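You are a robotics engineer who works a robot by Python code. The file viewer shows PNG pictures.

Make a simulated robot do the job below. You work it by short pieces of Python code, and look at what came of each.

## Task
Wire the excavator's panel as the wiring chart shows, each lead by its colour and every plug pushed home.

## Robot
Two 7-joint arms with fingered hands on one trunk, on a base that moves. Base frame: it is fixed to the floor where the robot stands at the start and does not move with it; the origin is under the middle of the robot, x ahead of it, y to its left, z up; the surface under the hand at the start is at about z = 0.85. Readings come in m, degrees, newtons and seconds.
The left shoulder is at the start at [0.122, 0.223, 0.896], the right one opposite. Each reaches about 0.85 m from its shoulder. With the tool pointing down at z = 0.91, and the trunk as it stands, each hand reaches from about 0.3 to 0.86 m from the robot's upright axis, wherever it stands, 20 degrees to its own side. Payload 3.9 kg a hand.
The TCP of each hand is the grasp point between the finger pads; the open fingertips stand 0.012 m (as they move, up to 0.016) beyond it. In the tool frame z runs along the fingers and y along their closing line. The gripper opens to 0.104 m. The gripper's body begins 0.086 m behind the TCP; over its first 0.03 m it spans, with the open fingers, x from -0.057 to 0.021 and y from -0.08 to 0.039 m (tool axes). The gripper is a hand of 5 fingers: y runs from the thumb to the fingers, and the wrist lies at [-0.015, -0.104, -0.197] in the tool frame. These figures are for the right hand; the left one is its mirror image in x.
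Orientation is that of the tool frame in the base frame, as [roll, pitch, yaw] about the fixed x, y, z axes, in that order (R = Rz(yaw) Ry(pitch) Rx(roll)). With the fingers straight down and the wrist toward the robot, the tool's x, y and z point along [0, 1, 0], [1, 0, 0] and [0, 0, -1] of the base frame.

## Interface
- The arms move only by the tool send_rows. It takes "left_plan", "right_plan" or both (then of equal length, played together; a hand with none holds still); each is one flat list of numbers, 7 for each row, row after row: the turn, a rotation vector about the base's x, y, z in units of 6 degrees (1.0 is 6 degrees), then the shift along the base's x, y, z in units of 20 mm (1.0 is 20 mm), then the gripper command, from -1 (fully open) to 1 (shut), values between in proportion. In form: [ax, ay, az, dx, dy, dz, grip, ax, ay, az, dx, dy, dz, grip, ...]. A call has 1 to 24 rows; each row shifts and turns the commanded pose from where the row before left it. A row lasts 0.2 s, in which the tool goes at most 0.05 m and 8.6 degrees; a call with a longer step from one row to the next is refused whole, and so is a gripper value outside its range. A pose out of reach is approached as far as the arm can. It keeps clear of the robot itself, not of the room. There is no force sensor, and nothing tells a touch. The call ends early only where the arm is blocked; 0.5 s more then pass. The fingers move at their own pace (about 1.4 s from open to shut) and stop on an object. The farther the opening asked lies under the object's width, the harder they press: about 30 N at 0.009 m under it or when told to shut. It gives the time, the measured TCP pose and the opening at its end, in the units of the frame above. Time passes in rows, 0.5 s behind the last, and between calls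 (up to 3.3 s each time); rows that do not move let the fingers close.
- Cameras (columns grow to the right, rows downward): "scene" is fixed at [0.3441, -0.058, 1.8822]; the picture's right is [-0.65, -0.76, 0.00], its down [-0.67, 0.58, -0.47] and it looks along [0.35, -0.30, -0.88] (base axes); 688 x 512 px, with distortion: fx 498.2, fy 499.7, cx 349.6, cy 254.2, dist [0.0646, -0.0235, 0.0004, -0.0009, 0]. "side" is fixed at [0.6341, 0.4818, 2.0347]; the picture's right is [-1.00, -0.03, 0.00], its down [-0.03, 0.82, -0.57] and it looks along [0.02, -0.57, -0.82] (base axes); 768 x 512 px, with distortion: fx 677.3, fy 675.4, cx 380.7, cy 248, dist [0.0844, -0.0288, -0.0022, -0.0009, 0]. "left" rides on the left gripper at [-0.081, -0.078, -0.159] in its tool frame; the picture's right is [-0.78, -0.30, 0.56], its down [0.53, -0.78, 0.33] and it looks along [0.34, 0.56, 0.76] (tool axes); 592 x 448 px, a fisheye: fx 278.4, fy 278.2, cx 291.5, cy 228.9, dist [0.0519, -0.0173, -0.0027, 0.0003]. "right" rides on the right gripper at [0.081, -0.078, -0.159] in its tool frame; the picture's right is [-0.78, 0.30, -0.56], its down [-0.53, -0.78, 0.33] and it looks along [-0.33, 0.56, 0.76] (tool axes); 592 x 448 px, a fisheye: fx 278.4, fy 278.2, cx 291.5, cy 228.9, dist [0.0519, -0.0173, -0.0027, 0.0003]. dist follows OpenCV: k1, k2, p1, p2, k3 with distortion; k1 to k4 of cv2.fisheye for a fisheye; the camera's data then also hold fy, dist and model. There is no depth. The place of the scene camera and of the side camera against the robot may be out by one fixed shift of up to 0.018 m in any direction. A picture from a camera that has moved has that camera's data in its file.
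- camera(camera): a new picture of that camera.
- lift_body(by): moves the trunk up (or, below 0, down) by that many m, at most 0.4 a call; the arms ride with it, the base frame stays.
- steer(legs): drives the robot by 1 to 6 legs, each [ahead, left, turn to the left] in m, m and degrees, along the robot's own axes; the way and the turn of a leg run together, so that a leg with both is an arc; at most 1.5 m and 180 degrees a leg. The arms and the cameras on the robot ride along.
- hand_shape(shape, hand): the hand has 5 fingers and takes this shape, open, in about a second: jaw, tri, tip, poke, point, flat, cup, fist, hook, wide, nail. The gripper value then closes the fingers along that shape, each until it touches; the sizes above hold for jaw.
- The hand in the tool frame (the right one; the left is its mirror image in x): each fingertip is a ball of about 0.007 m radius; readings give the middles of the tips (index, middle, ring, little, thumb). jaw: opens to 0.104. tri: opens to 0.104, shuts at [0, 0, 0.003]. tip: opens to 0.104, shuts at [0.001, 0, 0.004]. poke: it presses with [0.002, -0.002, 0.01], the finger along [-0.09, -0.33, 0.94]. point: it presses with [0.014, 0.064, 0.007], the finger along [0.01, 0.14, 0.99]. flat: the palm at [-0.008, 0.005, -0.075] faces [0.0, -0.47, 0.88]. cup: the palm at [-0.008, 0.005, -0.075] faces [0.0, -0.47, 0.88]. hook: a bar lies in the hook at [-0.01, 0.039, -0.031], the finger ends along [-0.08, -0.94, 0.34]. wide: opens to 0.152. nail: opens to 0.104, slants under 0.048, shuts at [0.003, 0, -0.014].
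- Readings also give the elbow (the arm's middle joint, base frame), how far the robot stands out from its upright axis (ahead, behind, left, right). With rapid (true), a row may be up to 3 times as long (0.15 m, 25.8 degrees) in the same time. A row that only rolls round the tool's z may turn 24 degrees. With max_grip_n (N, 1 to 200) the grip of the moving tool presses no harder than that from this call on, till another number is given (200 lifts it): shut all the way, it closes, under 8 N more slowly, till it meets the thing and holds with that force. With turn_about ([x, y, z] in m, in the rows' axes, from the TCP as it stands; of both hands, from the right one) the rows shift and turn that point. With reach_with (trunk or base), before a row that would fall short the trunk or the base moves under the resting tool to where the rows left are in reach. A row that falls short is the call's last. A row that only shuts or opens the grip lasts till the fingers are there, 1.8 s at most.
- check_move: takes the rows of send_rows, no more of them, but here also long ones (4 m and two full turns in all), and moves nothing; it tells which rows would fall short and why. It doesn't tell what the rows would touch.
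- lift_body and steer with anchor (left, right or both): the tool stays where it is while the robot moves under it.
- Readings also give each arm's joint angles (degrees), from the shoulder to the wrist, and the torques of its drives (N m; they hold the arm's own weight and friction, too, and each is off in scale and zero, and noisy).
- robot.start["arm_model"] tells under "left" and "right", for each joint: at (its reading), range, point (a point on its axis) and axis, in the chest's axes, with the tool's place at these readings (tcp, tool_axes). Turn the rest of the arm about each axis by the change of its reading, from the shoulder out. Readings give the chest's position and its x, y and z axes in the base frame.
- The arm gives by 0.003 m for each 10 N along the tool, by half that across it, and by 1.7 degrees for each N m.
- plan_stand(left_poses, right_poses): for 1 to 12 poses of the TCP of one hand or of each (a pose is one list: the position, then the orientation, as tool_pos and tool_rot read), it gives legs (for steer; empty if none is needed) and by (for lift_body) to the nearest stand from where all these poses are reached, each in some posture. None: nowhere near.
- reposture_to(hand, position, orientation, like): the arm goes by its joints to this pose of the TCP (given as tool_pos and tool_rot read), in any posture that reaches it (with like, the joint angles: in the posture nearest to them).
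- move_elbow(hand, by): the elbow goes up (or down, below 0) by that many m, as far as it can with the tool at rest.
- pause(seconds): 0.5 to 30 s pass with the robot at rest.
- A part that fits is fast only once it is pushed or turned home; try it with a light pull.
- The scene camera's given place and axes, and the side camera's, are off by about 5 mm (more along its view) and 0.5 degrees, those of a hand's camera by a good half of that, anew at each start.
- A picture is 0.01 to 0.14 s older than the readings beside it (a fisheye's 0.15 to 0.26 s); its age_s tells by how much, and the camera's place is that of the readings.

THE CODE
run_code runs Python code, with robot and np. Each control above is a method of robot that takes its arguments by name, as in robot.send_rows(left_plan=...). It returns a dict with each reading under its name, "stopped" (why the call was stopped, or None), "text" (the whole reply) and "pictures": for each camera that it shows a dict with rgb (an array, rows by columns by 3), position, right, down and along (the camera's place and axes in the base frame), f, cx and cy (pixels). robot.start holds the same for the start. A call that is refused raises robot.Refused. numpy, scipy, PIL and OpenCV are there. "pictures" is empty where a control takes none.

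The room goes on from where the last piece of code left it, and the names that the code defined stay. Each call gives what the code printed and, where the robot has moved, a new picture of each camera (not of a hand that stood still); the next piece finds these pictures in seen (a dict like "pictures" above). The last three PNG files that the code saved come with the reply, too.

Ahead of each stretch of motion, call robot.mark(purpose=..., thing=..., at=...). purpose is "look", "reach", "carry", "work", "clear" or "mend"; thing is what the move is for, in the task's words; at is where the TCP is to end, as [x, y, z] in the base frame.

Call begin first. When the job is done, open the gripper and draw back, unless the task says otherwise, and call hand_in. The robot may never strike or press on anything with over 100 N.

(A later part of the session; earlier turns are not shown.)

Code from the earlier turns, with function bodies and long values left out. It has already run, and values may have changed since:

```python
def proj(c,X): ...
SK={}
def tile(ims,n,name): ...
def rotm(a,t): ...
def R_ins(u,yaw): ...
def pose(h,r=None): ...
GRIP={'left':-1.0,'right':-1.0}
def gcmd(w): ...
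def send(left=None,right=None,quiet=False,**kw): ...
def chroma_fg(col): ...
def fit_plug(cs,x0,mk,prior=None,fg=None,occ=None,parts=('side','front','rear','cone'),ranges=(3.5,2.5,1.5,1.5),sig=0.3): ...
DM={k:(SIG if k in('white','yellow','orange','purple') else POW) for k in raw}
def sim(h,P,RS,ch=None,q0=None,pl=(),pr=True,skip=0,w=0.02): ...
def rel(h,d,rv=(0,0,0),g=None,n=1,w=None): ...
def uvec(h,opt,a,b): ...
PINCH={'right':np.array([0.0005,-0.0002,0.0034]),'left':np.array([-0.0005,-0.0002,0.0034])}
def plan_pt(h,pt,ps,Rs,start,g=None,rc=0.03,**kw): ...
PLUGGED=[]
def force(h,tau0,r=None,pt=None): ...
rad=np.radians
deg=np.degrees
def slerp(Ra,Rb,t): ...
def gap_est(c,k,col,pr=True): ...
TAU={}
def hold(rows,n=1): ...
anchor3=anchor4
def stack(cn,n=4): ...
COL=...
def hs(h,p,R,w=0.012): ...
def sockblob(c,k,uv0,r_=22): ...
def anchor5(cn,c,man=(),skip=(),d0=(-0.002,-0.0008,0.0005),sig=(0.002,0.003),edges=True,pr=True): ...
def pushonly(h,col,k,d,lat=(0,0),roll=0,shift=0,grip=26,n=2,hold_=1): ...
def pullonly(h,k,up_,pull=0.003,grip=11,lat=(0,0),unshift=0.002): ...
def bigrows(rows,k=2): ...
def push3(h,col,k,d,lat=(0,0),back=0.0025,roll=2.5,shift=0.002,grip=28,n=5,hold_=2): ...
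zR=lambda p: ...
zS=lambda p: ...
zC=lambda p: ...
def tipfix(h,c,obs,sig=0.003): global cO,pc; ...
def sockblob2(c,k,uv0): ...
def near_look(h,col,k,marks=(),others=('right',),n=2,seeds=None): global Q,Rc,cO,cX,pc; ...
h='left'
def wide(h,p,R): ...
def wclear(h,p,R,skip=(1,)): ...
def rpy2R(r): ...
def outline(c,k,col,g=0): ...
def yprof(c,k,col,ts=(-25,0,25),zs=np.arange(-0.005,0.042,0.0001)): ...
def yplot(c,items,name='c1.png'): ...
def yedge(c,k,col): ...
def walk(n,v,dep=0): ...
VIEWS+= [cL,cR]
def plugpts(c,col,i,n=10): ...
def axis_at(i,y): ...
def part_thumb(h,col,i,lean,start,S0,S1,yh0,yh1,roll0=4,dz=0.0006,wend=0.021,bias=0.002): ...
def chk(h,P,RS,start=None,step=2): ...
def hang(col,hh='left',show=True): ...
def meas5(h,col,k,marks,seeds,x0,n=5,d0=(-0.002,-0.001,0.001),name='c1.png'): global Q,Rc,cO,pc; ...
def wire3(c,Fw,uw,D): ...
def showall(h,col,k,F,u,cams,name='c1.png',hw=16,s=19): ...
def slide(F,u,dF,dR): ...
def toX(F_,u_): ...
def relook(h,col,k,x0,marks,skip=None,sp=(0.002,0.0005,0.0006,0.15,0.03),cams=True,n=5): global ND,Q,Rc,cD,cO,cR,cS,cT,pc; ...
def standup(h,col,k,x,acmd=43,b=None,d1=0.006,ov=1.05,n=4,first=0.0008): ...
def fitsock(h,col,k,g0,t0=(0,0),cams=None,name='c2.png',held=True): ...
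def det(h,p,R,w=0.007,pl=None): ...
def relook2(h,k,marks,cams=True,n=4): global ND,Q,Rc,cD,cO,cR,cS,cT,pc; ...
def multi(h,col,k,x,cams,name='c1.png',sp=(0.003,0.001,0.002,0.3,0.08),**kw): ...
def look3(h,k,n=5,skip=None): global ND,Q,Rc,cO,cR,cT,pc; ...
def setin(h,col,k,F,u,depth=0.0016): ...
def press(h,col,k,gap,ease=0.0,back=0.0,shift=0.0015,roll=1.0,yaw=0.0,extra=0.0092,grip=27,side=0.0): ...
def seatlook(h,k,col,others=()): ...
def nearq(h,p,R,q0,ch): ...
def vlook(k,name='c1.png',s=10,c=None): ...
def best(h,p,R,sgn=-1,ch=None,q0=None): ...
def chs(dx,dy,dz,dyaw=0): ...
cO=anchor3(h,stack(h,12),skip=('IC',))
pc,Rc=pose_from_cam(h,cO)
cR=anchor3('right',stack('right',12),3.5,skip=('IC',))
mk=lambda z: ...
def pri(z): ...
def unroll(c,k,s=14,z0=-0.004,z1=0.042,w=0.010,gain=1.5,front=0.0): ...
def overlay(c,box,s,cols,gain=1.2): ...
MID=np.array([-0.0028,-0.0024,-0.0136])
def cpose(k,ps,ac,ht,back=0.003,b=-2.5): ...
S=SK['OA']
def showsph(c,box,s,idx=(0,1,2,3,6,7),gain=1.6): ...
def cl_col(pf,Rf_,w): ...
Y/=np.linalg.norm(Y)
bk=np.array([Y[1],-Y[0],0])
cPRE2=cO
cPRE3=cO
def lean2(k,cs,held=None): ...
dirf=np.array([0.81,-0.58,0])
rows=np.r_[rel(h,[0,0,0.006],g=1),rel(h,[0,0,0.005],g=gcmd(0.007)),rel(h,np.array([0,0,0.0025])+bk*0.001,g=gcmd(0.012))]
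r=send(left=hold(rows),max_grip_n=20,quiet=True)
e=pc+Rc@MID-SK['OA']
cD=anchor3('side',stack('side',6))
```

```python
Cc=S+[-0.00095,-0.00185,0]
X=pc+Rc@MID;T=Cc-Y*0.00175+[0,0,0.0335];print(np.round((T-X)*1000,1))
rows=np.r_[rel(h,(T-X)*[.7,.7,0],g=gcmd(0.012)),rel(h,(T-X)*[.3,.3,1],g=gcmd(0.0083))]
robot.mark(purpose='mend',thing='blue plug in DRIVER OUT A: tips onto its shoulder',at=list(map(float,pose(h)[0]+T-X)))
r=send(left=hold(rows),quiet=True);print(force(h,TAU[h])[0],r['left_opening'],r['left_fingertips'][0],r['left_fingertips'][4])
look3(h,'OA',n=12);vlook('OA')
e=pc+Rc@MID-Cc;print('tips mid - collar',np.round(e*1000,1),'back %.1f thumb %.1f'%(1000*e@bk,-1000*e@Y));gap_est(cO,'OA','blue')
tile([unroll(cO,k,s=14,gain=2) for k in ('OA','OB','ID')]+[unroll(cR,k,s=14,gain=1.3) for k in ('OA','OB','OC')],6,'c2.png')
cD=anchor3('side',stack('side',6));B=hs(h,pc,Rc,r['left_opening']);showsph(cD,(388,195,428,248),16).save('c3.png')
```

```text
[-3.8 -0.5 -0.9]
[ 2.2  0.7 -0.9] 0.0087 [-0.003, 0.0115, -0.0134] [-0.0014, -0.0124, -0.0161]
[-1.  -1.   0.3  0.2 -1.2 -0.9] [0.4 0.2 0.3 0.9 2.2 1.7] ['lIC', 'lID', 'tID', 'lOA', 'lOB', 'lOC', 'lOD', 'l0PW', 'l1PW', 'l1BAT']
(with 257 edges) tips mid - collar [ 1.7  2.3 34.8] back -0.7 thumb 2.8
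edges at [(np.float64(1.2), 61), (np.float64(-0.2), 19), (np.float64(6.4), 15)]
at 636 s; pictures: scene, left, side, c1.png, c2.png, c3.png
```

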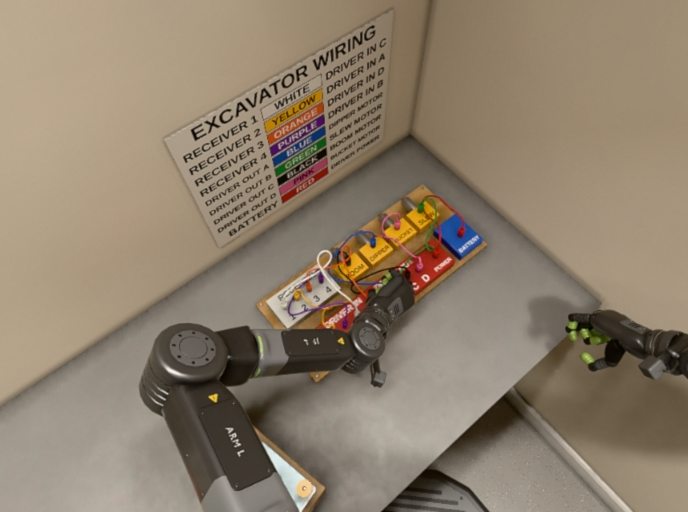

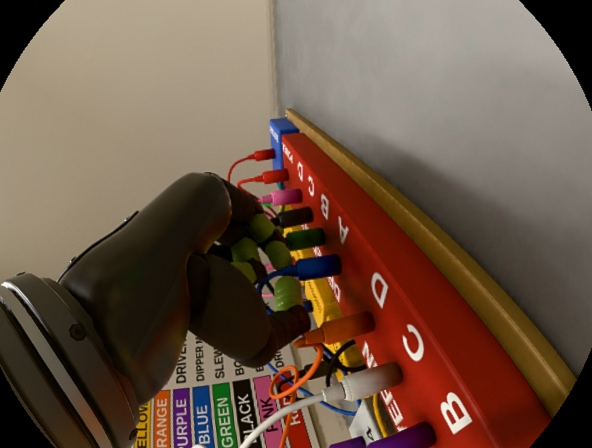

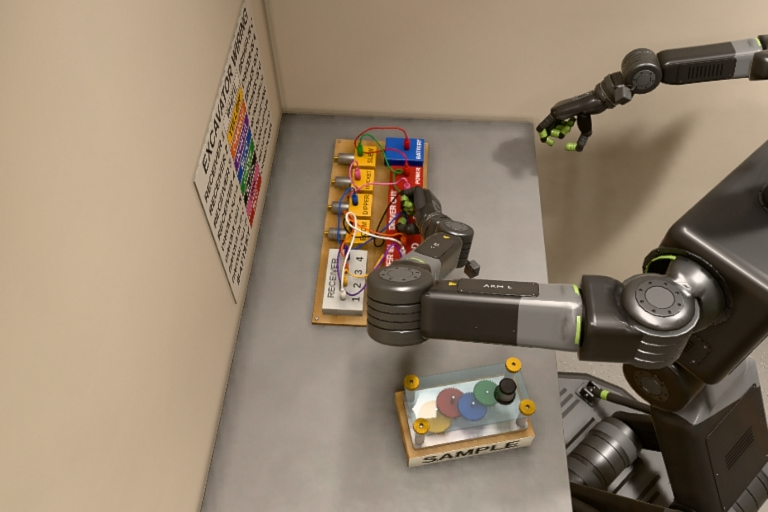

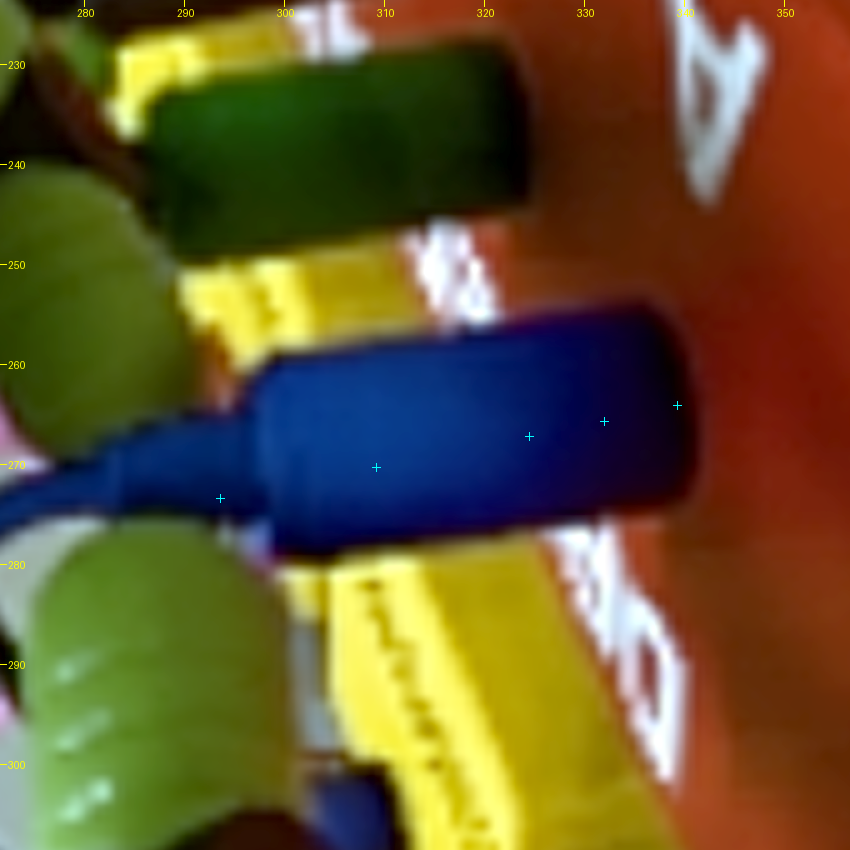

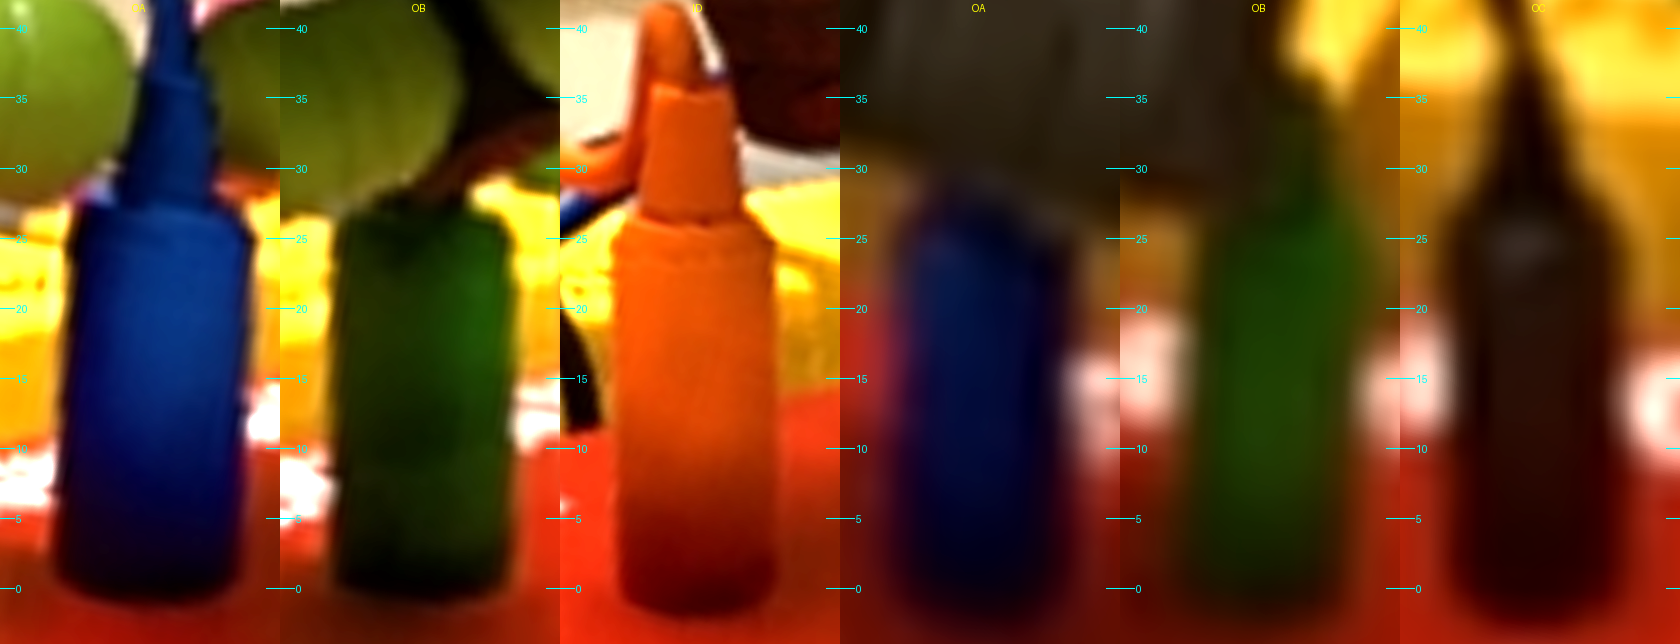

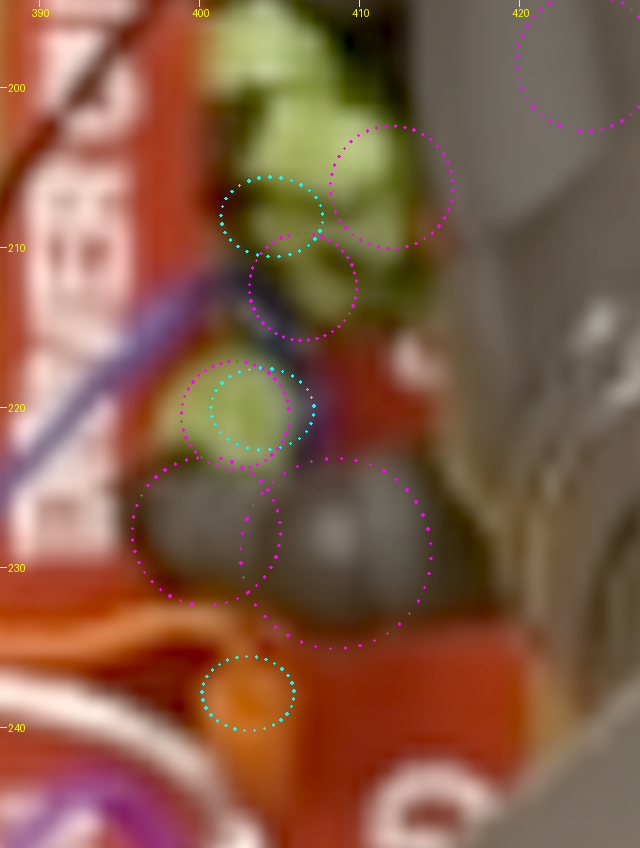

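```python
cPRE4=cO
robot.mark(purpose='mend',thing='blue plug in DRIVER OUT A: push home',at=list(map(float,pose(h)[0]+[0,0,-0.004])))
g_=gcmd(0.005)
rows=np.r_[rel(h,[0,0,-0.001],g=g_),rel(h,np.array([0,0,-0.0095])-Y*0.002-bk*0.0004,n=4,g=g_,w=[.3,.27,.23,.2])]
r=send(left=hold(rows),max_grip_n=25,quiet=True);print(force(h,TAU[h])[0],r['left_opening'],r['left_fingertips'][0],r['left_fingertips'][4],r['stopped'])
look3(h,'OA',n=12);vlook('OA')
e=pc+Rc@MID-S;print('tips mid - socket',np.round(e*1000,1),'back %.1f thumb %.1f'%(1000*e@bk,-1000*e@Y));gap_est(cO,'OA','blue');gap_est(cO,'OB','green');gap_est(cO,'ID','orange')
tile([unroll(cO,k,s=14,gain=2) for k in ('OA','OB','ID')]+[unroll(cR,k,s=14,gain=1.3) for k in ('OA','OB','OC')],6,'c2.png')
```

```text
[ 3.  -1.4  7. ] 0.0055 [-0.0046, 0.0095, -0.0136] [-0.001, -0.0098, -0.0152] None
[-1.5 -0.1 -0.7 -1.3  0.5 -0.8] [0.4 0.2 0.3 0.7 1.2 1.5] ['lIC', 'lID', 'tID', 'lOA', 'tOA', 'lOB', 'lOC', 'lOD', 'l0PW', 'l1PW', 'l0BAT', 'l1BAT', 'l1DIP']
(with 246 edges) tips mid - socket [ 1.2  0.5 29.2] back -1.0 thumb 0.9
edges at [(np.float64(0.7), 58), (np.float64(12.3), 18), (np.float64(7.7), 17)]
edges at [(np.float64(0.9), 46), (np.float64(-0.6), 27), (np.float64(3.3), 20)]
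edges at [(np.float64(0.4), 64), (np.float64(-5.1), 26), (np.float64(3.4), 19)]
at 637 s; pictures: scene, left, side, c1.png, c2.png
```

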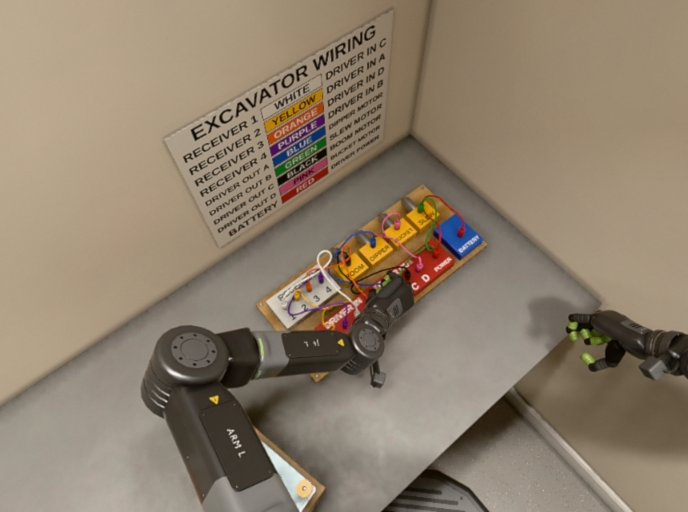

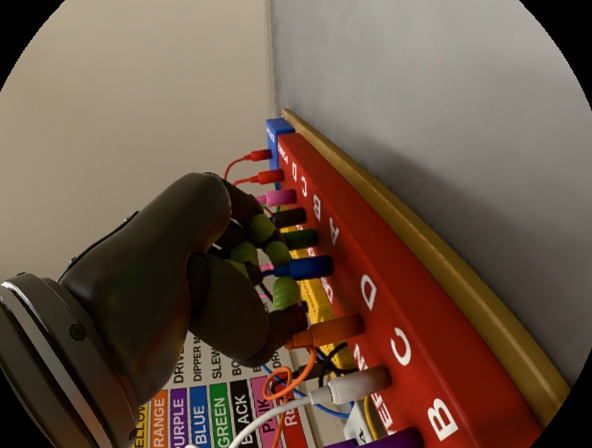

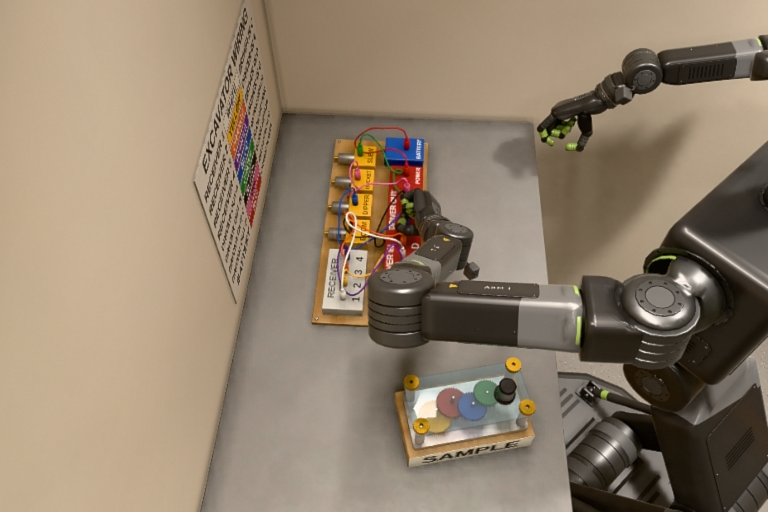

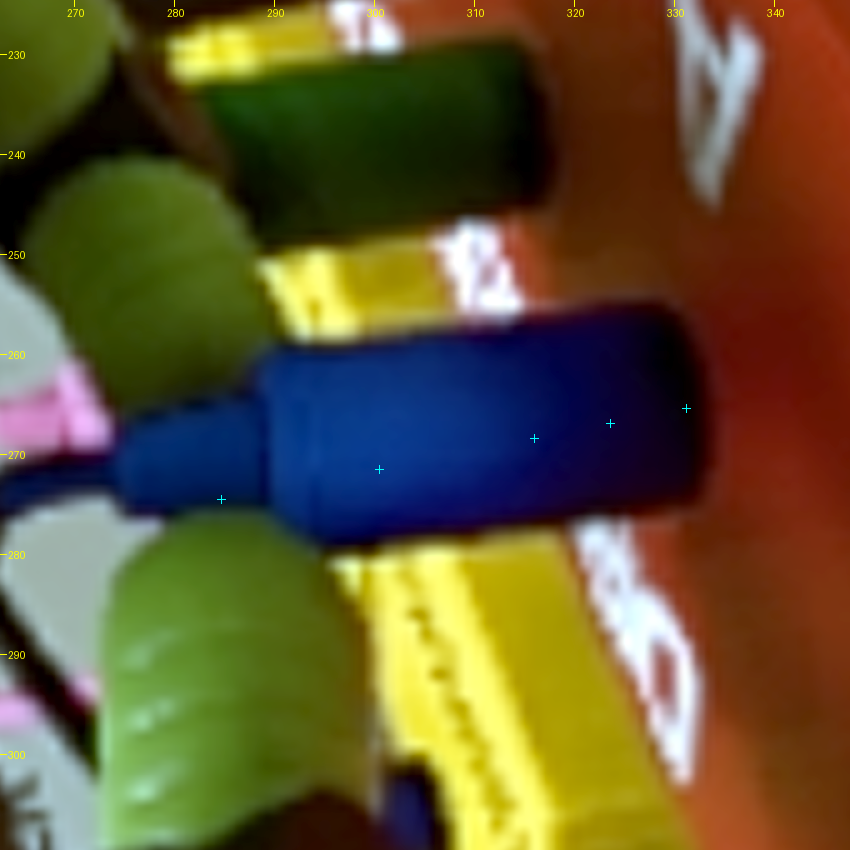

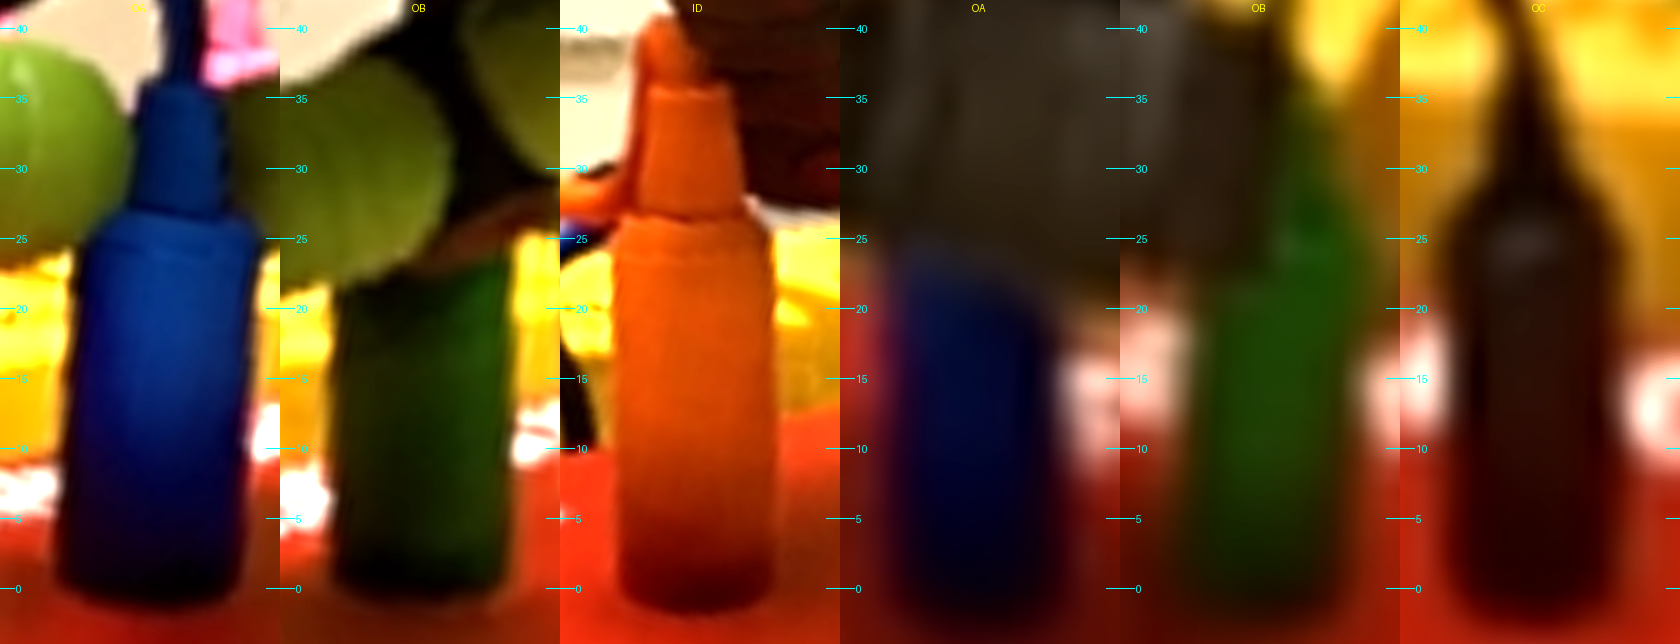

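```python
rows=np.r_[rel(h,np.array([0,0,0.005])+bk*0.001,g=g_),rel(h,np.array([0,0,0.001])+bk*0.003,g=g_),rel(h,np.array([0,0,-0.0085])-bk*0.0008,n=3,g=g_,w=[.4,.35,.25])]
robot.mark(purpose='mend',thing='blue plug in DRIVER OUT A: push home',at=list(map(float,pose(h)[0]+bk*0.003)))
r=send(left=hold(rows),quiet=True);print(force(h,TAU[h])[0],r['left_opening'],r['left_fingertips'][0],r['left_fingertips'][4],r['stopped'])
look3(h,'OA',n=12);vlook('OA')
e=pc+Rc@MID-S;print('tips mid - socket',np.round(e*1000,1),'back %.1f thumb %.1f'%(1000*e@bk,-1000*e@Y));gap_est(cO,'OA','blue');gap_est(cO,'OB','green');gap_est(cO,'ID','orange')
tile([unroll(cO,k,s=14,gain=2) for k in ('OA','OB','ID')]+[unroll(cR,k,s=14,gain=1.3) for k in ('OA','OB','OC')],6,'c2.png')
```

```text
[ 3.4  0.4 10.7] 0.007 [-0.0031, 0.0096, -0.0131] [0.0004, -0.0097, -0.0162] None
(with 123 edges) [-0.8 -1.8 -0.1  0.2  6.2 -3.7] [0.2 0.2 0.2 0.7 1.4 0.9] ['lIC', 'lID', 'lOA', 'tOA', 'lOB', 'lOC', 'lOD', 'l0PW', 'l1PW', 'l0BAT']
(with 246 edges) tips mid - socket [-1.   1.7 27.3] back 1.5 thumb 1.2
edges at [(np.float64(0.2), 53), (np.float64(6.6), 15), (np.float64(10.2), 12)]
edges at [(np.float64(0.8), 59), (np.float64(-0.6), 21), (np.float64(5.1), 16)]
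edges at [(np.float64(0.3), 55), (np.float64(-4.8), 21), (np.float64(4.0), 17)]
at 639 s; pictures: scene, side, c1.png, c2.png
```

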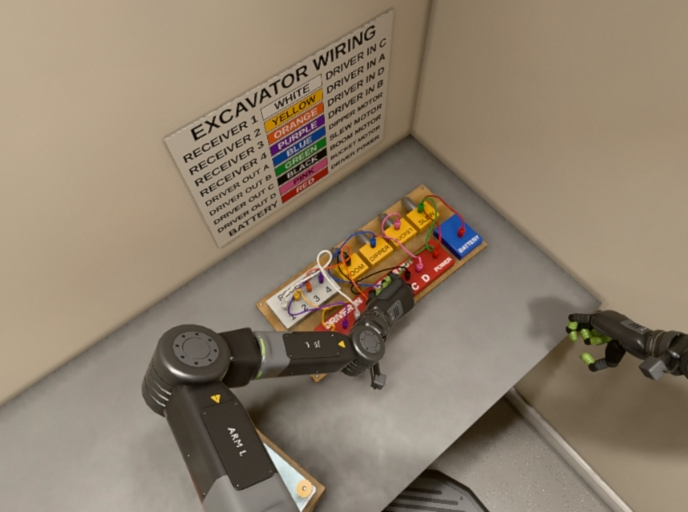

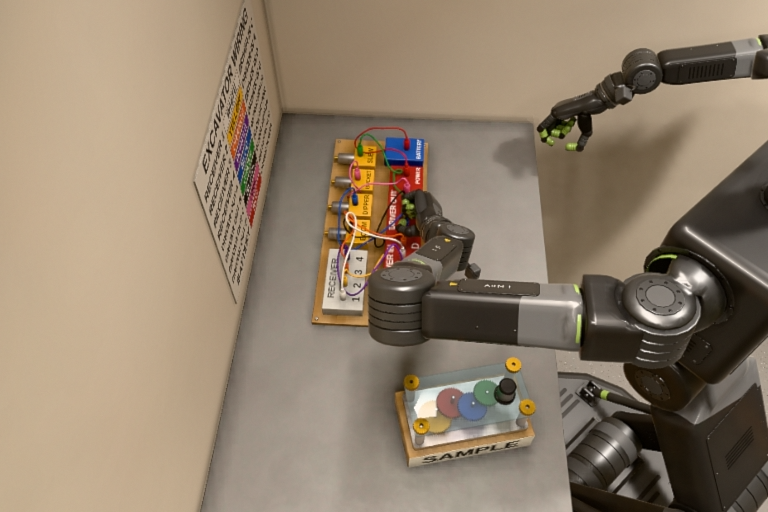

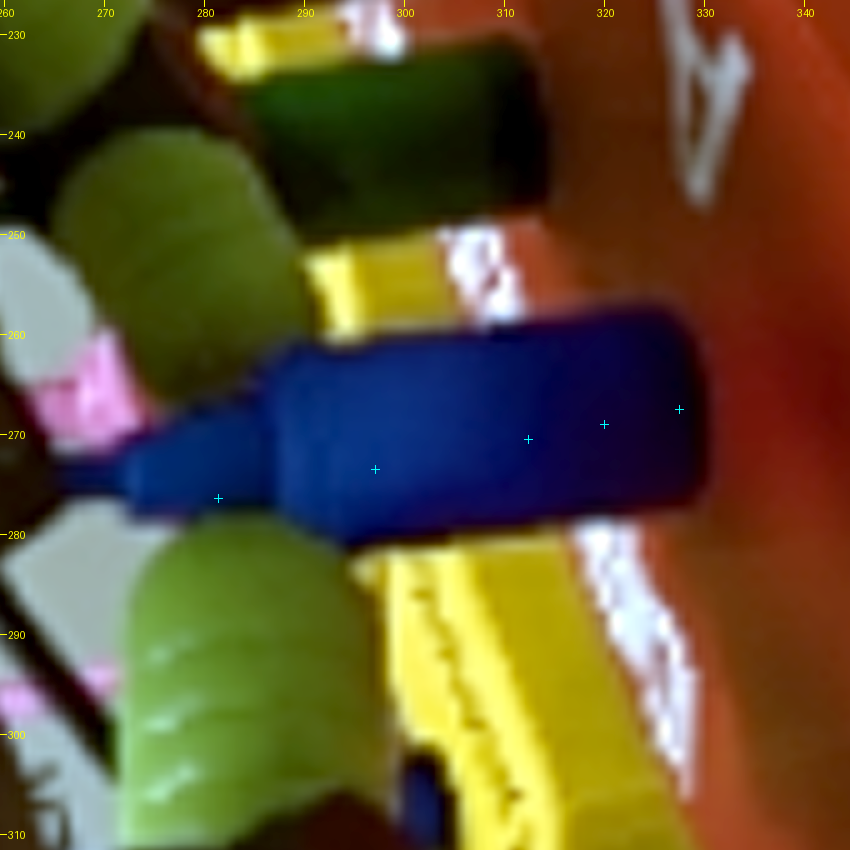

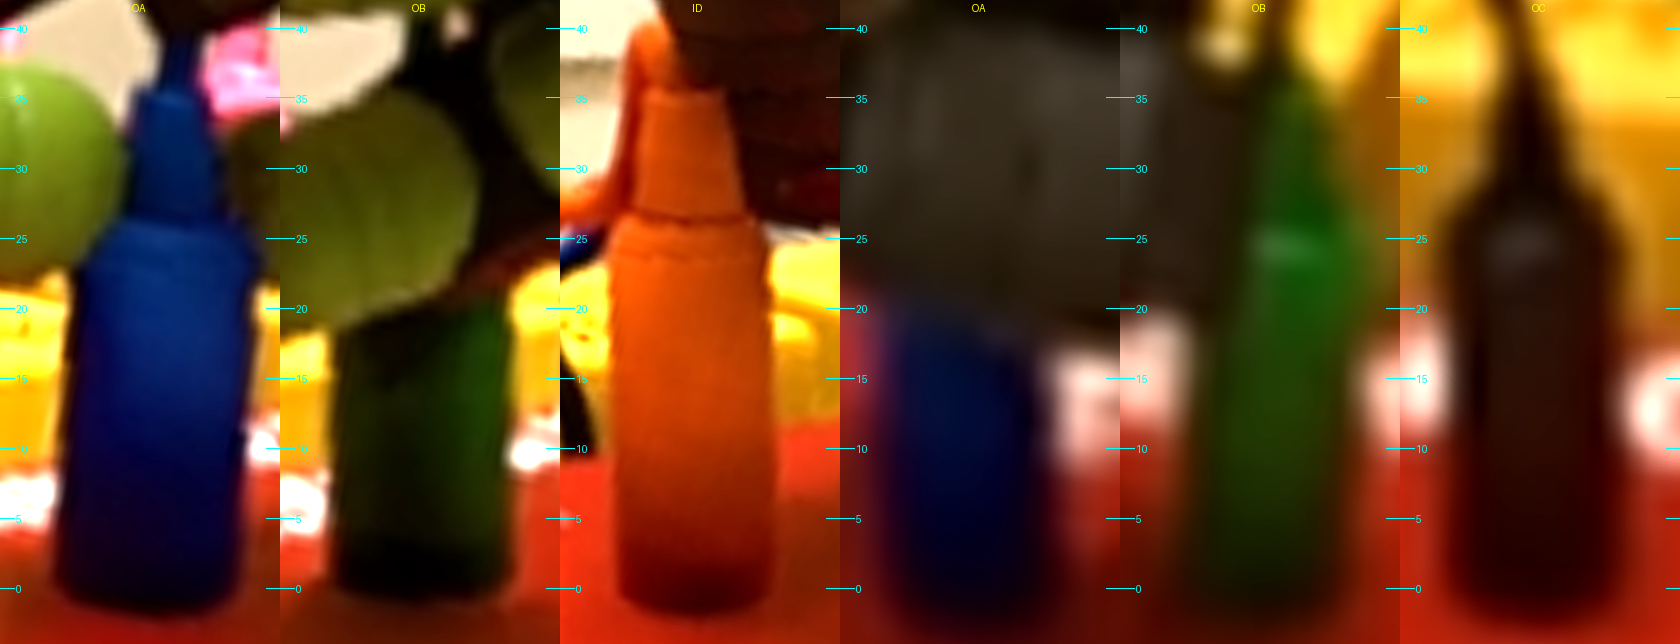

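```python
rows=np.r_[rel(h,[0,0,0.006],g=gcmd(0.0085)),rel(h,[0,0,0.005],g=gcmd(0.013)),rel(h,bk*0.007+[0,0,0.001],g=gcmd(0.013)),rel(h,bk*0.016+[0,0,0.003],g=gcmd(0.013)),rel(h,bk*0.016+[0,0,0.006],g=gcmd(0.013))]
robot.mark(purpose='clear',thing='blue plug in DRIVER OUT A',at=list(map(float,pose(h)[0]+bk*0.039+[0,0,0.018])))
r=send(left=rows,quiet=True);print(r['left_opening'],r['stopped'])
look3(h,'OA',n=14);VIEWS.append(cO)
for k in ('IB','IC','ID','OA','OB','OC','OD','PW'):
    try: print(k,end=' ');gap_est(cO,k,COL[k])
    except Exception as e: print(e)
tile([unroll(cO,k,s=12,gain=1.5) for k in ('IB','IC','ID','OA','OB','OC','OD')],7,'c1.png')
tile([unroll(cR,k,s=12,gain=1.2) for k in ('OA','OB','OC','OD','PW','BAT')],7,'c2.png')
```

```text
0.014 None
[-0.7 -0.6  0.6 -0.2 -0.3  0.6] [0.4 0.2 0.4 0.8 2.2 1.7] ['lIB', 'lIC', 'lID', 'tID', 'lOA', 'lOB', 'lOC', 'lOD', 'l0PW', 'l1PW', 'l0BAT', 'l1BAT']
(with 245 edges) IB edges at [(np.float64(-5.5), 125), (np.float64(0.4), 101), (np.float64(1.6), 37)]
IC edges at [(np.float64(-5.4), 82), (np.float64(0.5), 60), (np.float64(3.4), 21)]
ID edges at [(np.float64(0.3), 78), (np.float64(-4.7), 43), (np.float64(2.1), 17)]
OA edges at [(np.float64(0.4), 71), (np.float64(11.6), 19), (np.float64(13.2), 16)]
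OB edges at [(np.float64(0.9), 60), (np.float64(7.7), 10), (np.float64(5.4), 10)]
OC edges at [(np.float64(0.4), 86), (np.float64(4.9), 13), (np.float64(12.0), 10)]
OD edges at [(np.float64(0.3), 71), (np.float64(2.5), 23), (np.float64(-5.6), 17)]
PW edges at [(np.float64(0.9), 70), (np.float64(3.3), 23), (np.float64(4.7), 19)]
at 641 s; pictures: scene, left, side, c1.png, c2.png
```

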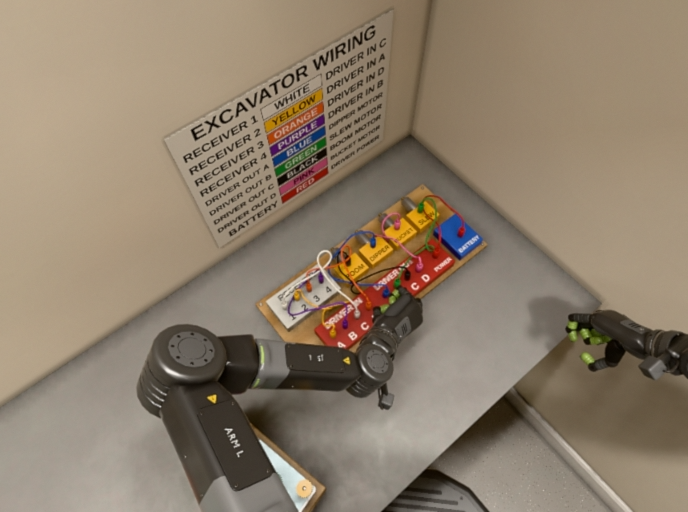

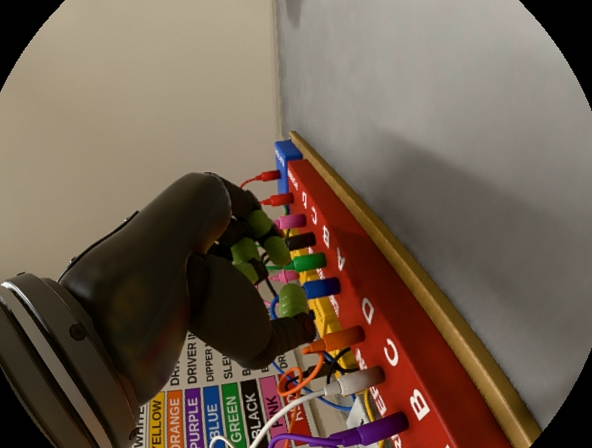

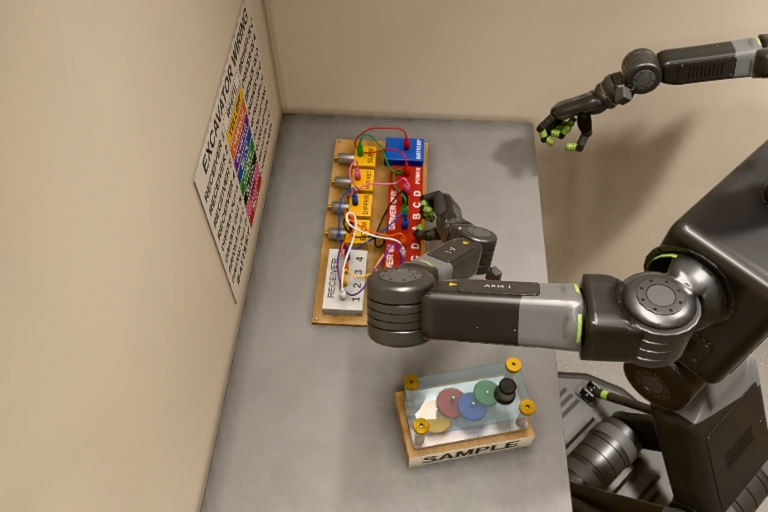

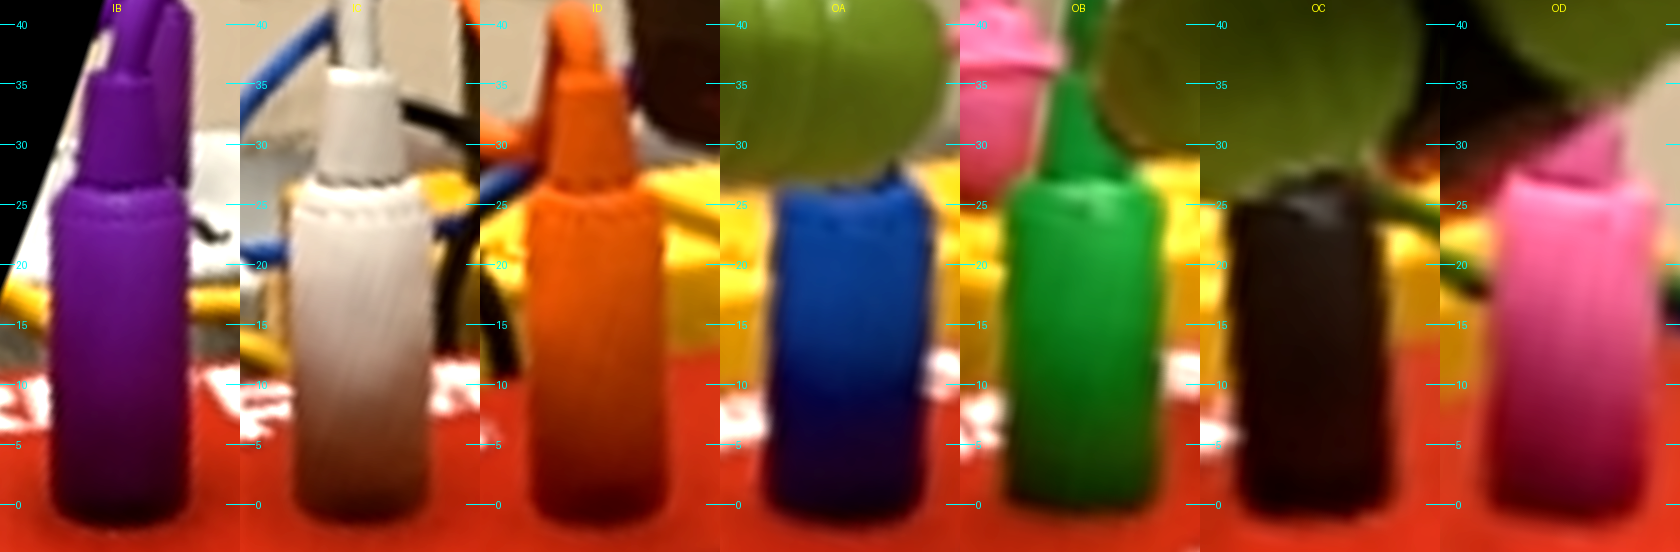

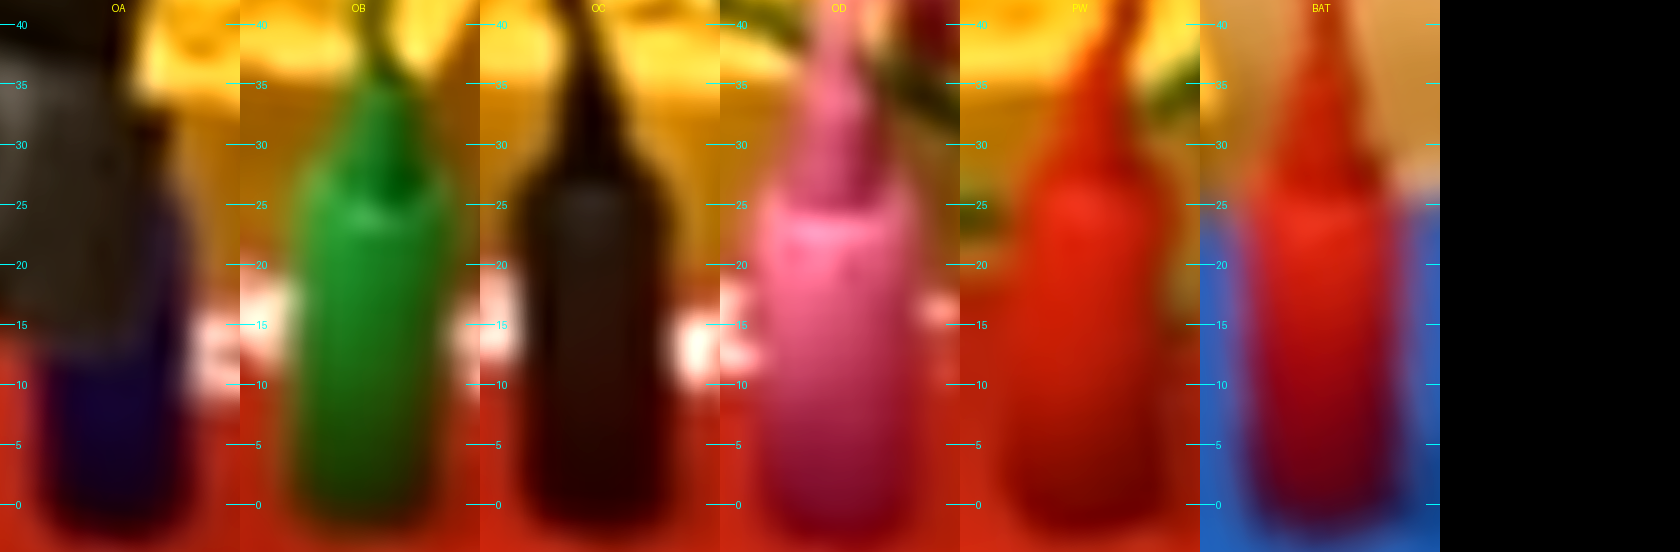

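```python
print(len(VIEWS))
rowsI=[]
for vi in (10,11,13):
    c=VIEWS[vi];print(vi,np.round(c['position'],3))
    ks=('R2','R3','R4','BOOM','DIP','BUC','SLEW')
    rowsI+= [unroll(c,k,s=9,gain=1.3) for k in ks]
rowsI+=[unroll(cR,k,s=9,gain=1.1) for k in ('R2','R3','R4','BOOM','DIP','BUC','SLEW')]
tile(rowsI,7,'c1.png')
for k in ('R1','R2','R3','R4','BOOM','DIP','BUC','SLEW','PW','BAT','IA'):
    print(k,np.round(SK[k],4))
    for vi,c in list(enumerate(VIEWS))+[('R',cR)]:
        dist=np.linalg.norm(c['position']-SK[k]);uv=proj(c,SK[k])[0]
        if dist<0.36 and 10<uv[0]<580 and 10<uv[1]<440: print('   ',vi,'%.2f'%dist,'%.1f'%(1000*gap_est(c,k,COL[k],pr=False)),end=';')
    print()
```

```text
16
10 [0.688 0.015 1.025]
11 [ 0.421 -0.363  0.961]
13 [ 0.412 -0.374  0.969]
R1 [ 0.7323 -0.1908  0.8861]
    1 0.32 2.9;    7 0.27 12.3;    10 0.25 0.9;    12 0.33 0.2;
R2 [ 0.7316 -0.2228  0.8861]
    1 0.34 0.7;    7 0.25 2.0;    9 0.32 0.4;    10 0.28 -3.0;    11 0.35 9.0;    12 0.31 7.8;
R3 [ 0.7309 -0.2547  0.8861]
    7 0.24 1.1;    8 0.26 -4.1;    9 0.32 0.3;    10 0.31 -3.4;    11 0.34 0.6;    12 0.30 12.7;    13 0.35 0.7;
R4 [ 0.7303 -0.2867  0.8861]
    5 0.29 1.0;    7 0.23 0.8;    8 0.27 12.6;    9 0.32 0.3;    10 0.34 8.5;    11 0.33 0.6;    12 0.28 11.8;    13 0.34 0.1;    14 0.28 0.4;    15 0.28 0.5;
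BOOM [ 0.7237 -0.3586  0.8861]
    5 0.31 -3.4;    7 0.23 1.2;    8 0.29 10.5;    9 0.34 -3.4;    11 0.31 1.2;    12 0.27 0.1;    13 0.32 0.8;    14 0.29 4.6;    15 0.30 -5.1;
DIP [ 0.7221 -0.4306  0.8861]
    5 0.35 0.4;    7 0.25 1.0;    8 0.33 0.6;    11 0.32 0.6;    12 0.27 12.1;    13 0.33 0.7;    14 0.32 -4.8;    15 0.34 0.7;
BUC [ 0.7206 -0.5027  0.8861]
    11 0.34 0.6;    12 0.30 0.2;    13 0.34 1.0;
SLEW [ 0.7191 -0.5746  0.8861]

PW [ 0.612  -0.5183  0.8861]
    0 0.34 7.5;    5 0.36 0.9;    8 0.33 1.0;    14 0.31 1.2;    15 0.33 0.9;
BAT [ 0.6133 -0.5993  0.8861]

IA [ 0.6185 -0.2284  0.8861]
    1 0.36 0.7;    5 0.19 1.4;    7 0.18 1.0;    8 0.15 -5.4;    9 0.22 0.5;    10 0.29 0.3;    11 0.25 1.1;    12 0.21 0.8;    13 0.27 0.5;
at 641 s; pictures: c1.png
```

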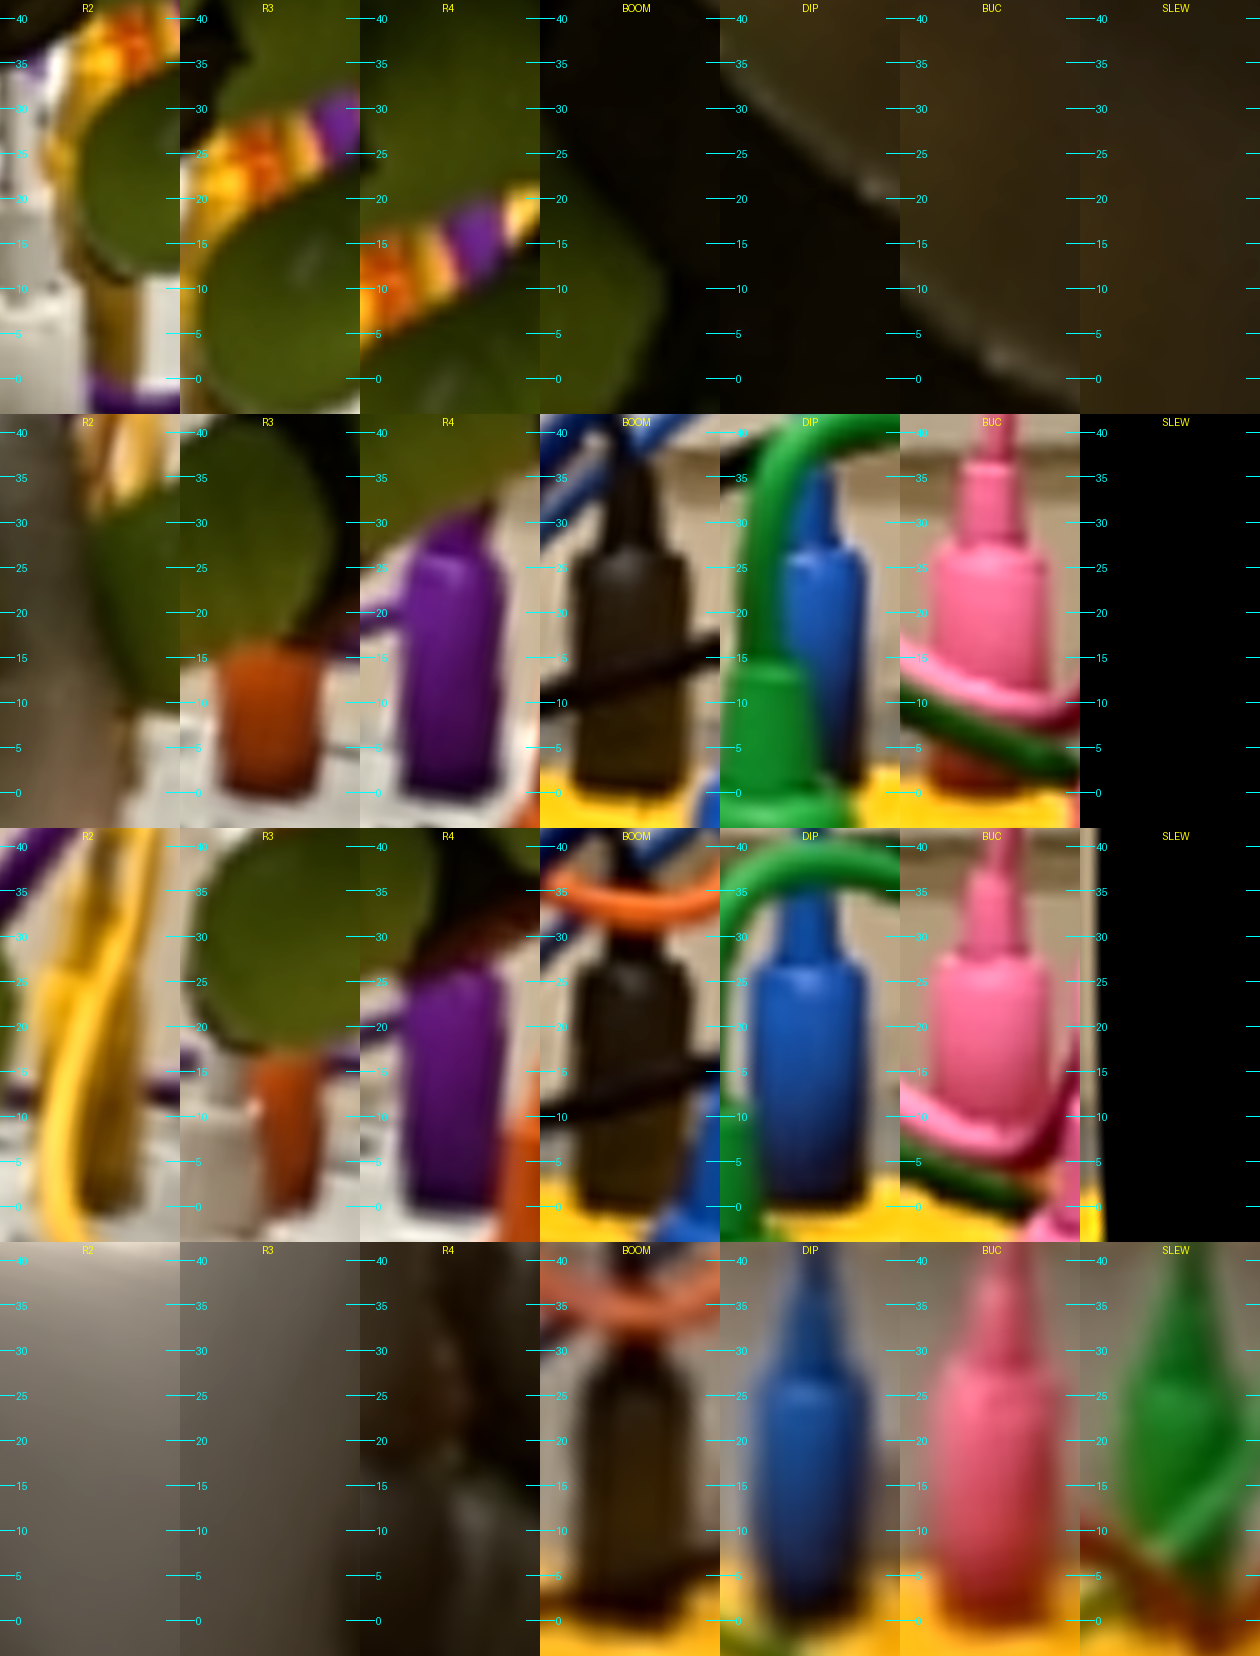

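```python
X=pc+Rc@PINCH[h]
Re=rotm(np.array([0,0,1.]),rad(-12))@R_ins(uvec(h,'A',rad(55),0),-111)
rows,P,RS=plan_pt(h,PINCH[h],[X+[-0.05,-0.005,0.04],np.array([0.43,-0.39,1.05])],[slerp(Rc,Re,0.25),Re],(pc,Rc),rc=0.04,e0=0.8,v=0.04)
rows[:,6]=np.interp(np.arange(len(rows)),[0,1,len(rows)-1],[GRIP[h],GRIP[h],-1])
print(np.round(rows,2));sim(h,P,RS,pl=PLUGGED,w=0.05);chk(h,P,RS,(pc,Rc),1);print(pose('right')[0],P[-1])
```

```text
[[ 0.16  0.2  -0.18 -0.89 -0.09  0.68  0.75]
 [ 0.26  0.32 -0.3  -1.42 -0.21  1.1   0.75]
 [ 0.36  0.44 -0.41 -1.4  -0.34  1.08  0.4 ]
 [ 0.38  0.47 -0.43 -1.38 -0.43  1.07  0.05]
 [ 0.38  0.47 -0.43 -1.38 -0.43  1.07 -0.3 ]
 [ 0.23  0.28 -0.26 -0.83 -0.26  0.64 -0.65]
 [ 0.08  0.09 -0.09 -0.28 -0.09  0.21 -1.  ]]
left 7 rows; joint margin [24 22 20 18 18 18 18] 
 arm [128 148 172 196 204 207 207] 
 hand [ 36  70 103 136 170 187 192] 
 q end [ 107.   30. -117.  126.   36.  -47.   35.]
every row is in reach
left fingertips at the last pose, as now bent (base frame): [[0.423, -0.404, 1.049], [0.423, -0.382, 1.084], [0.433, -0.385, 1.099], [0.439, -0.388, 1.112], [0.438, -0.379, 1.051]]
[ 0.2854 -0.5498  0.9442] [ 0.4376 -0.3968  1.0398]
at 641 s; pictures: scene, side
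```

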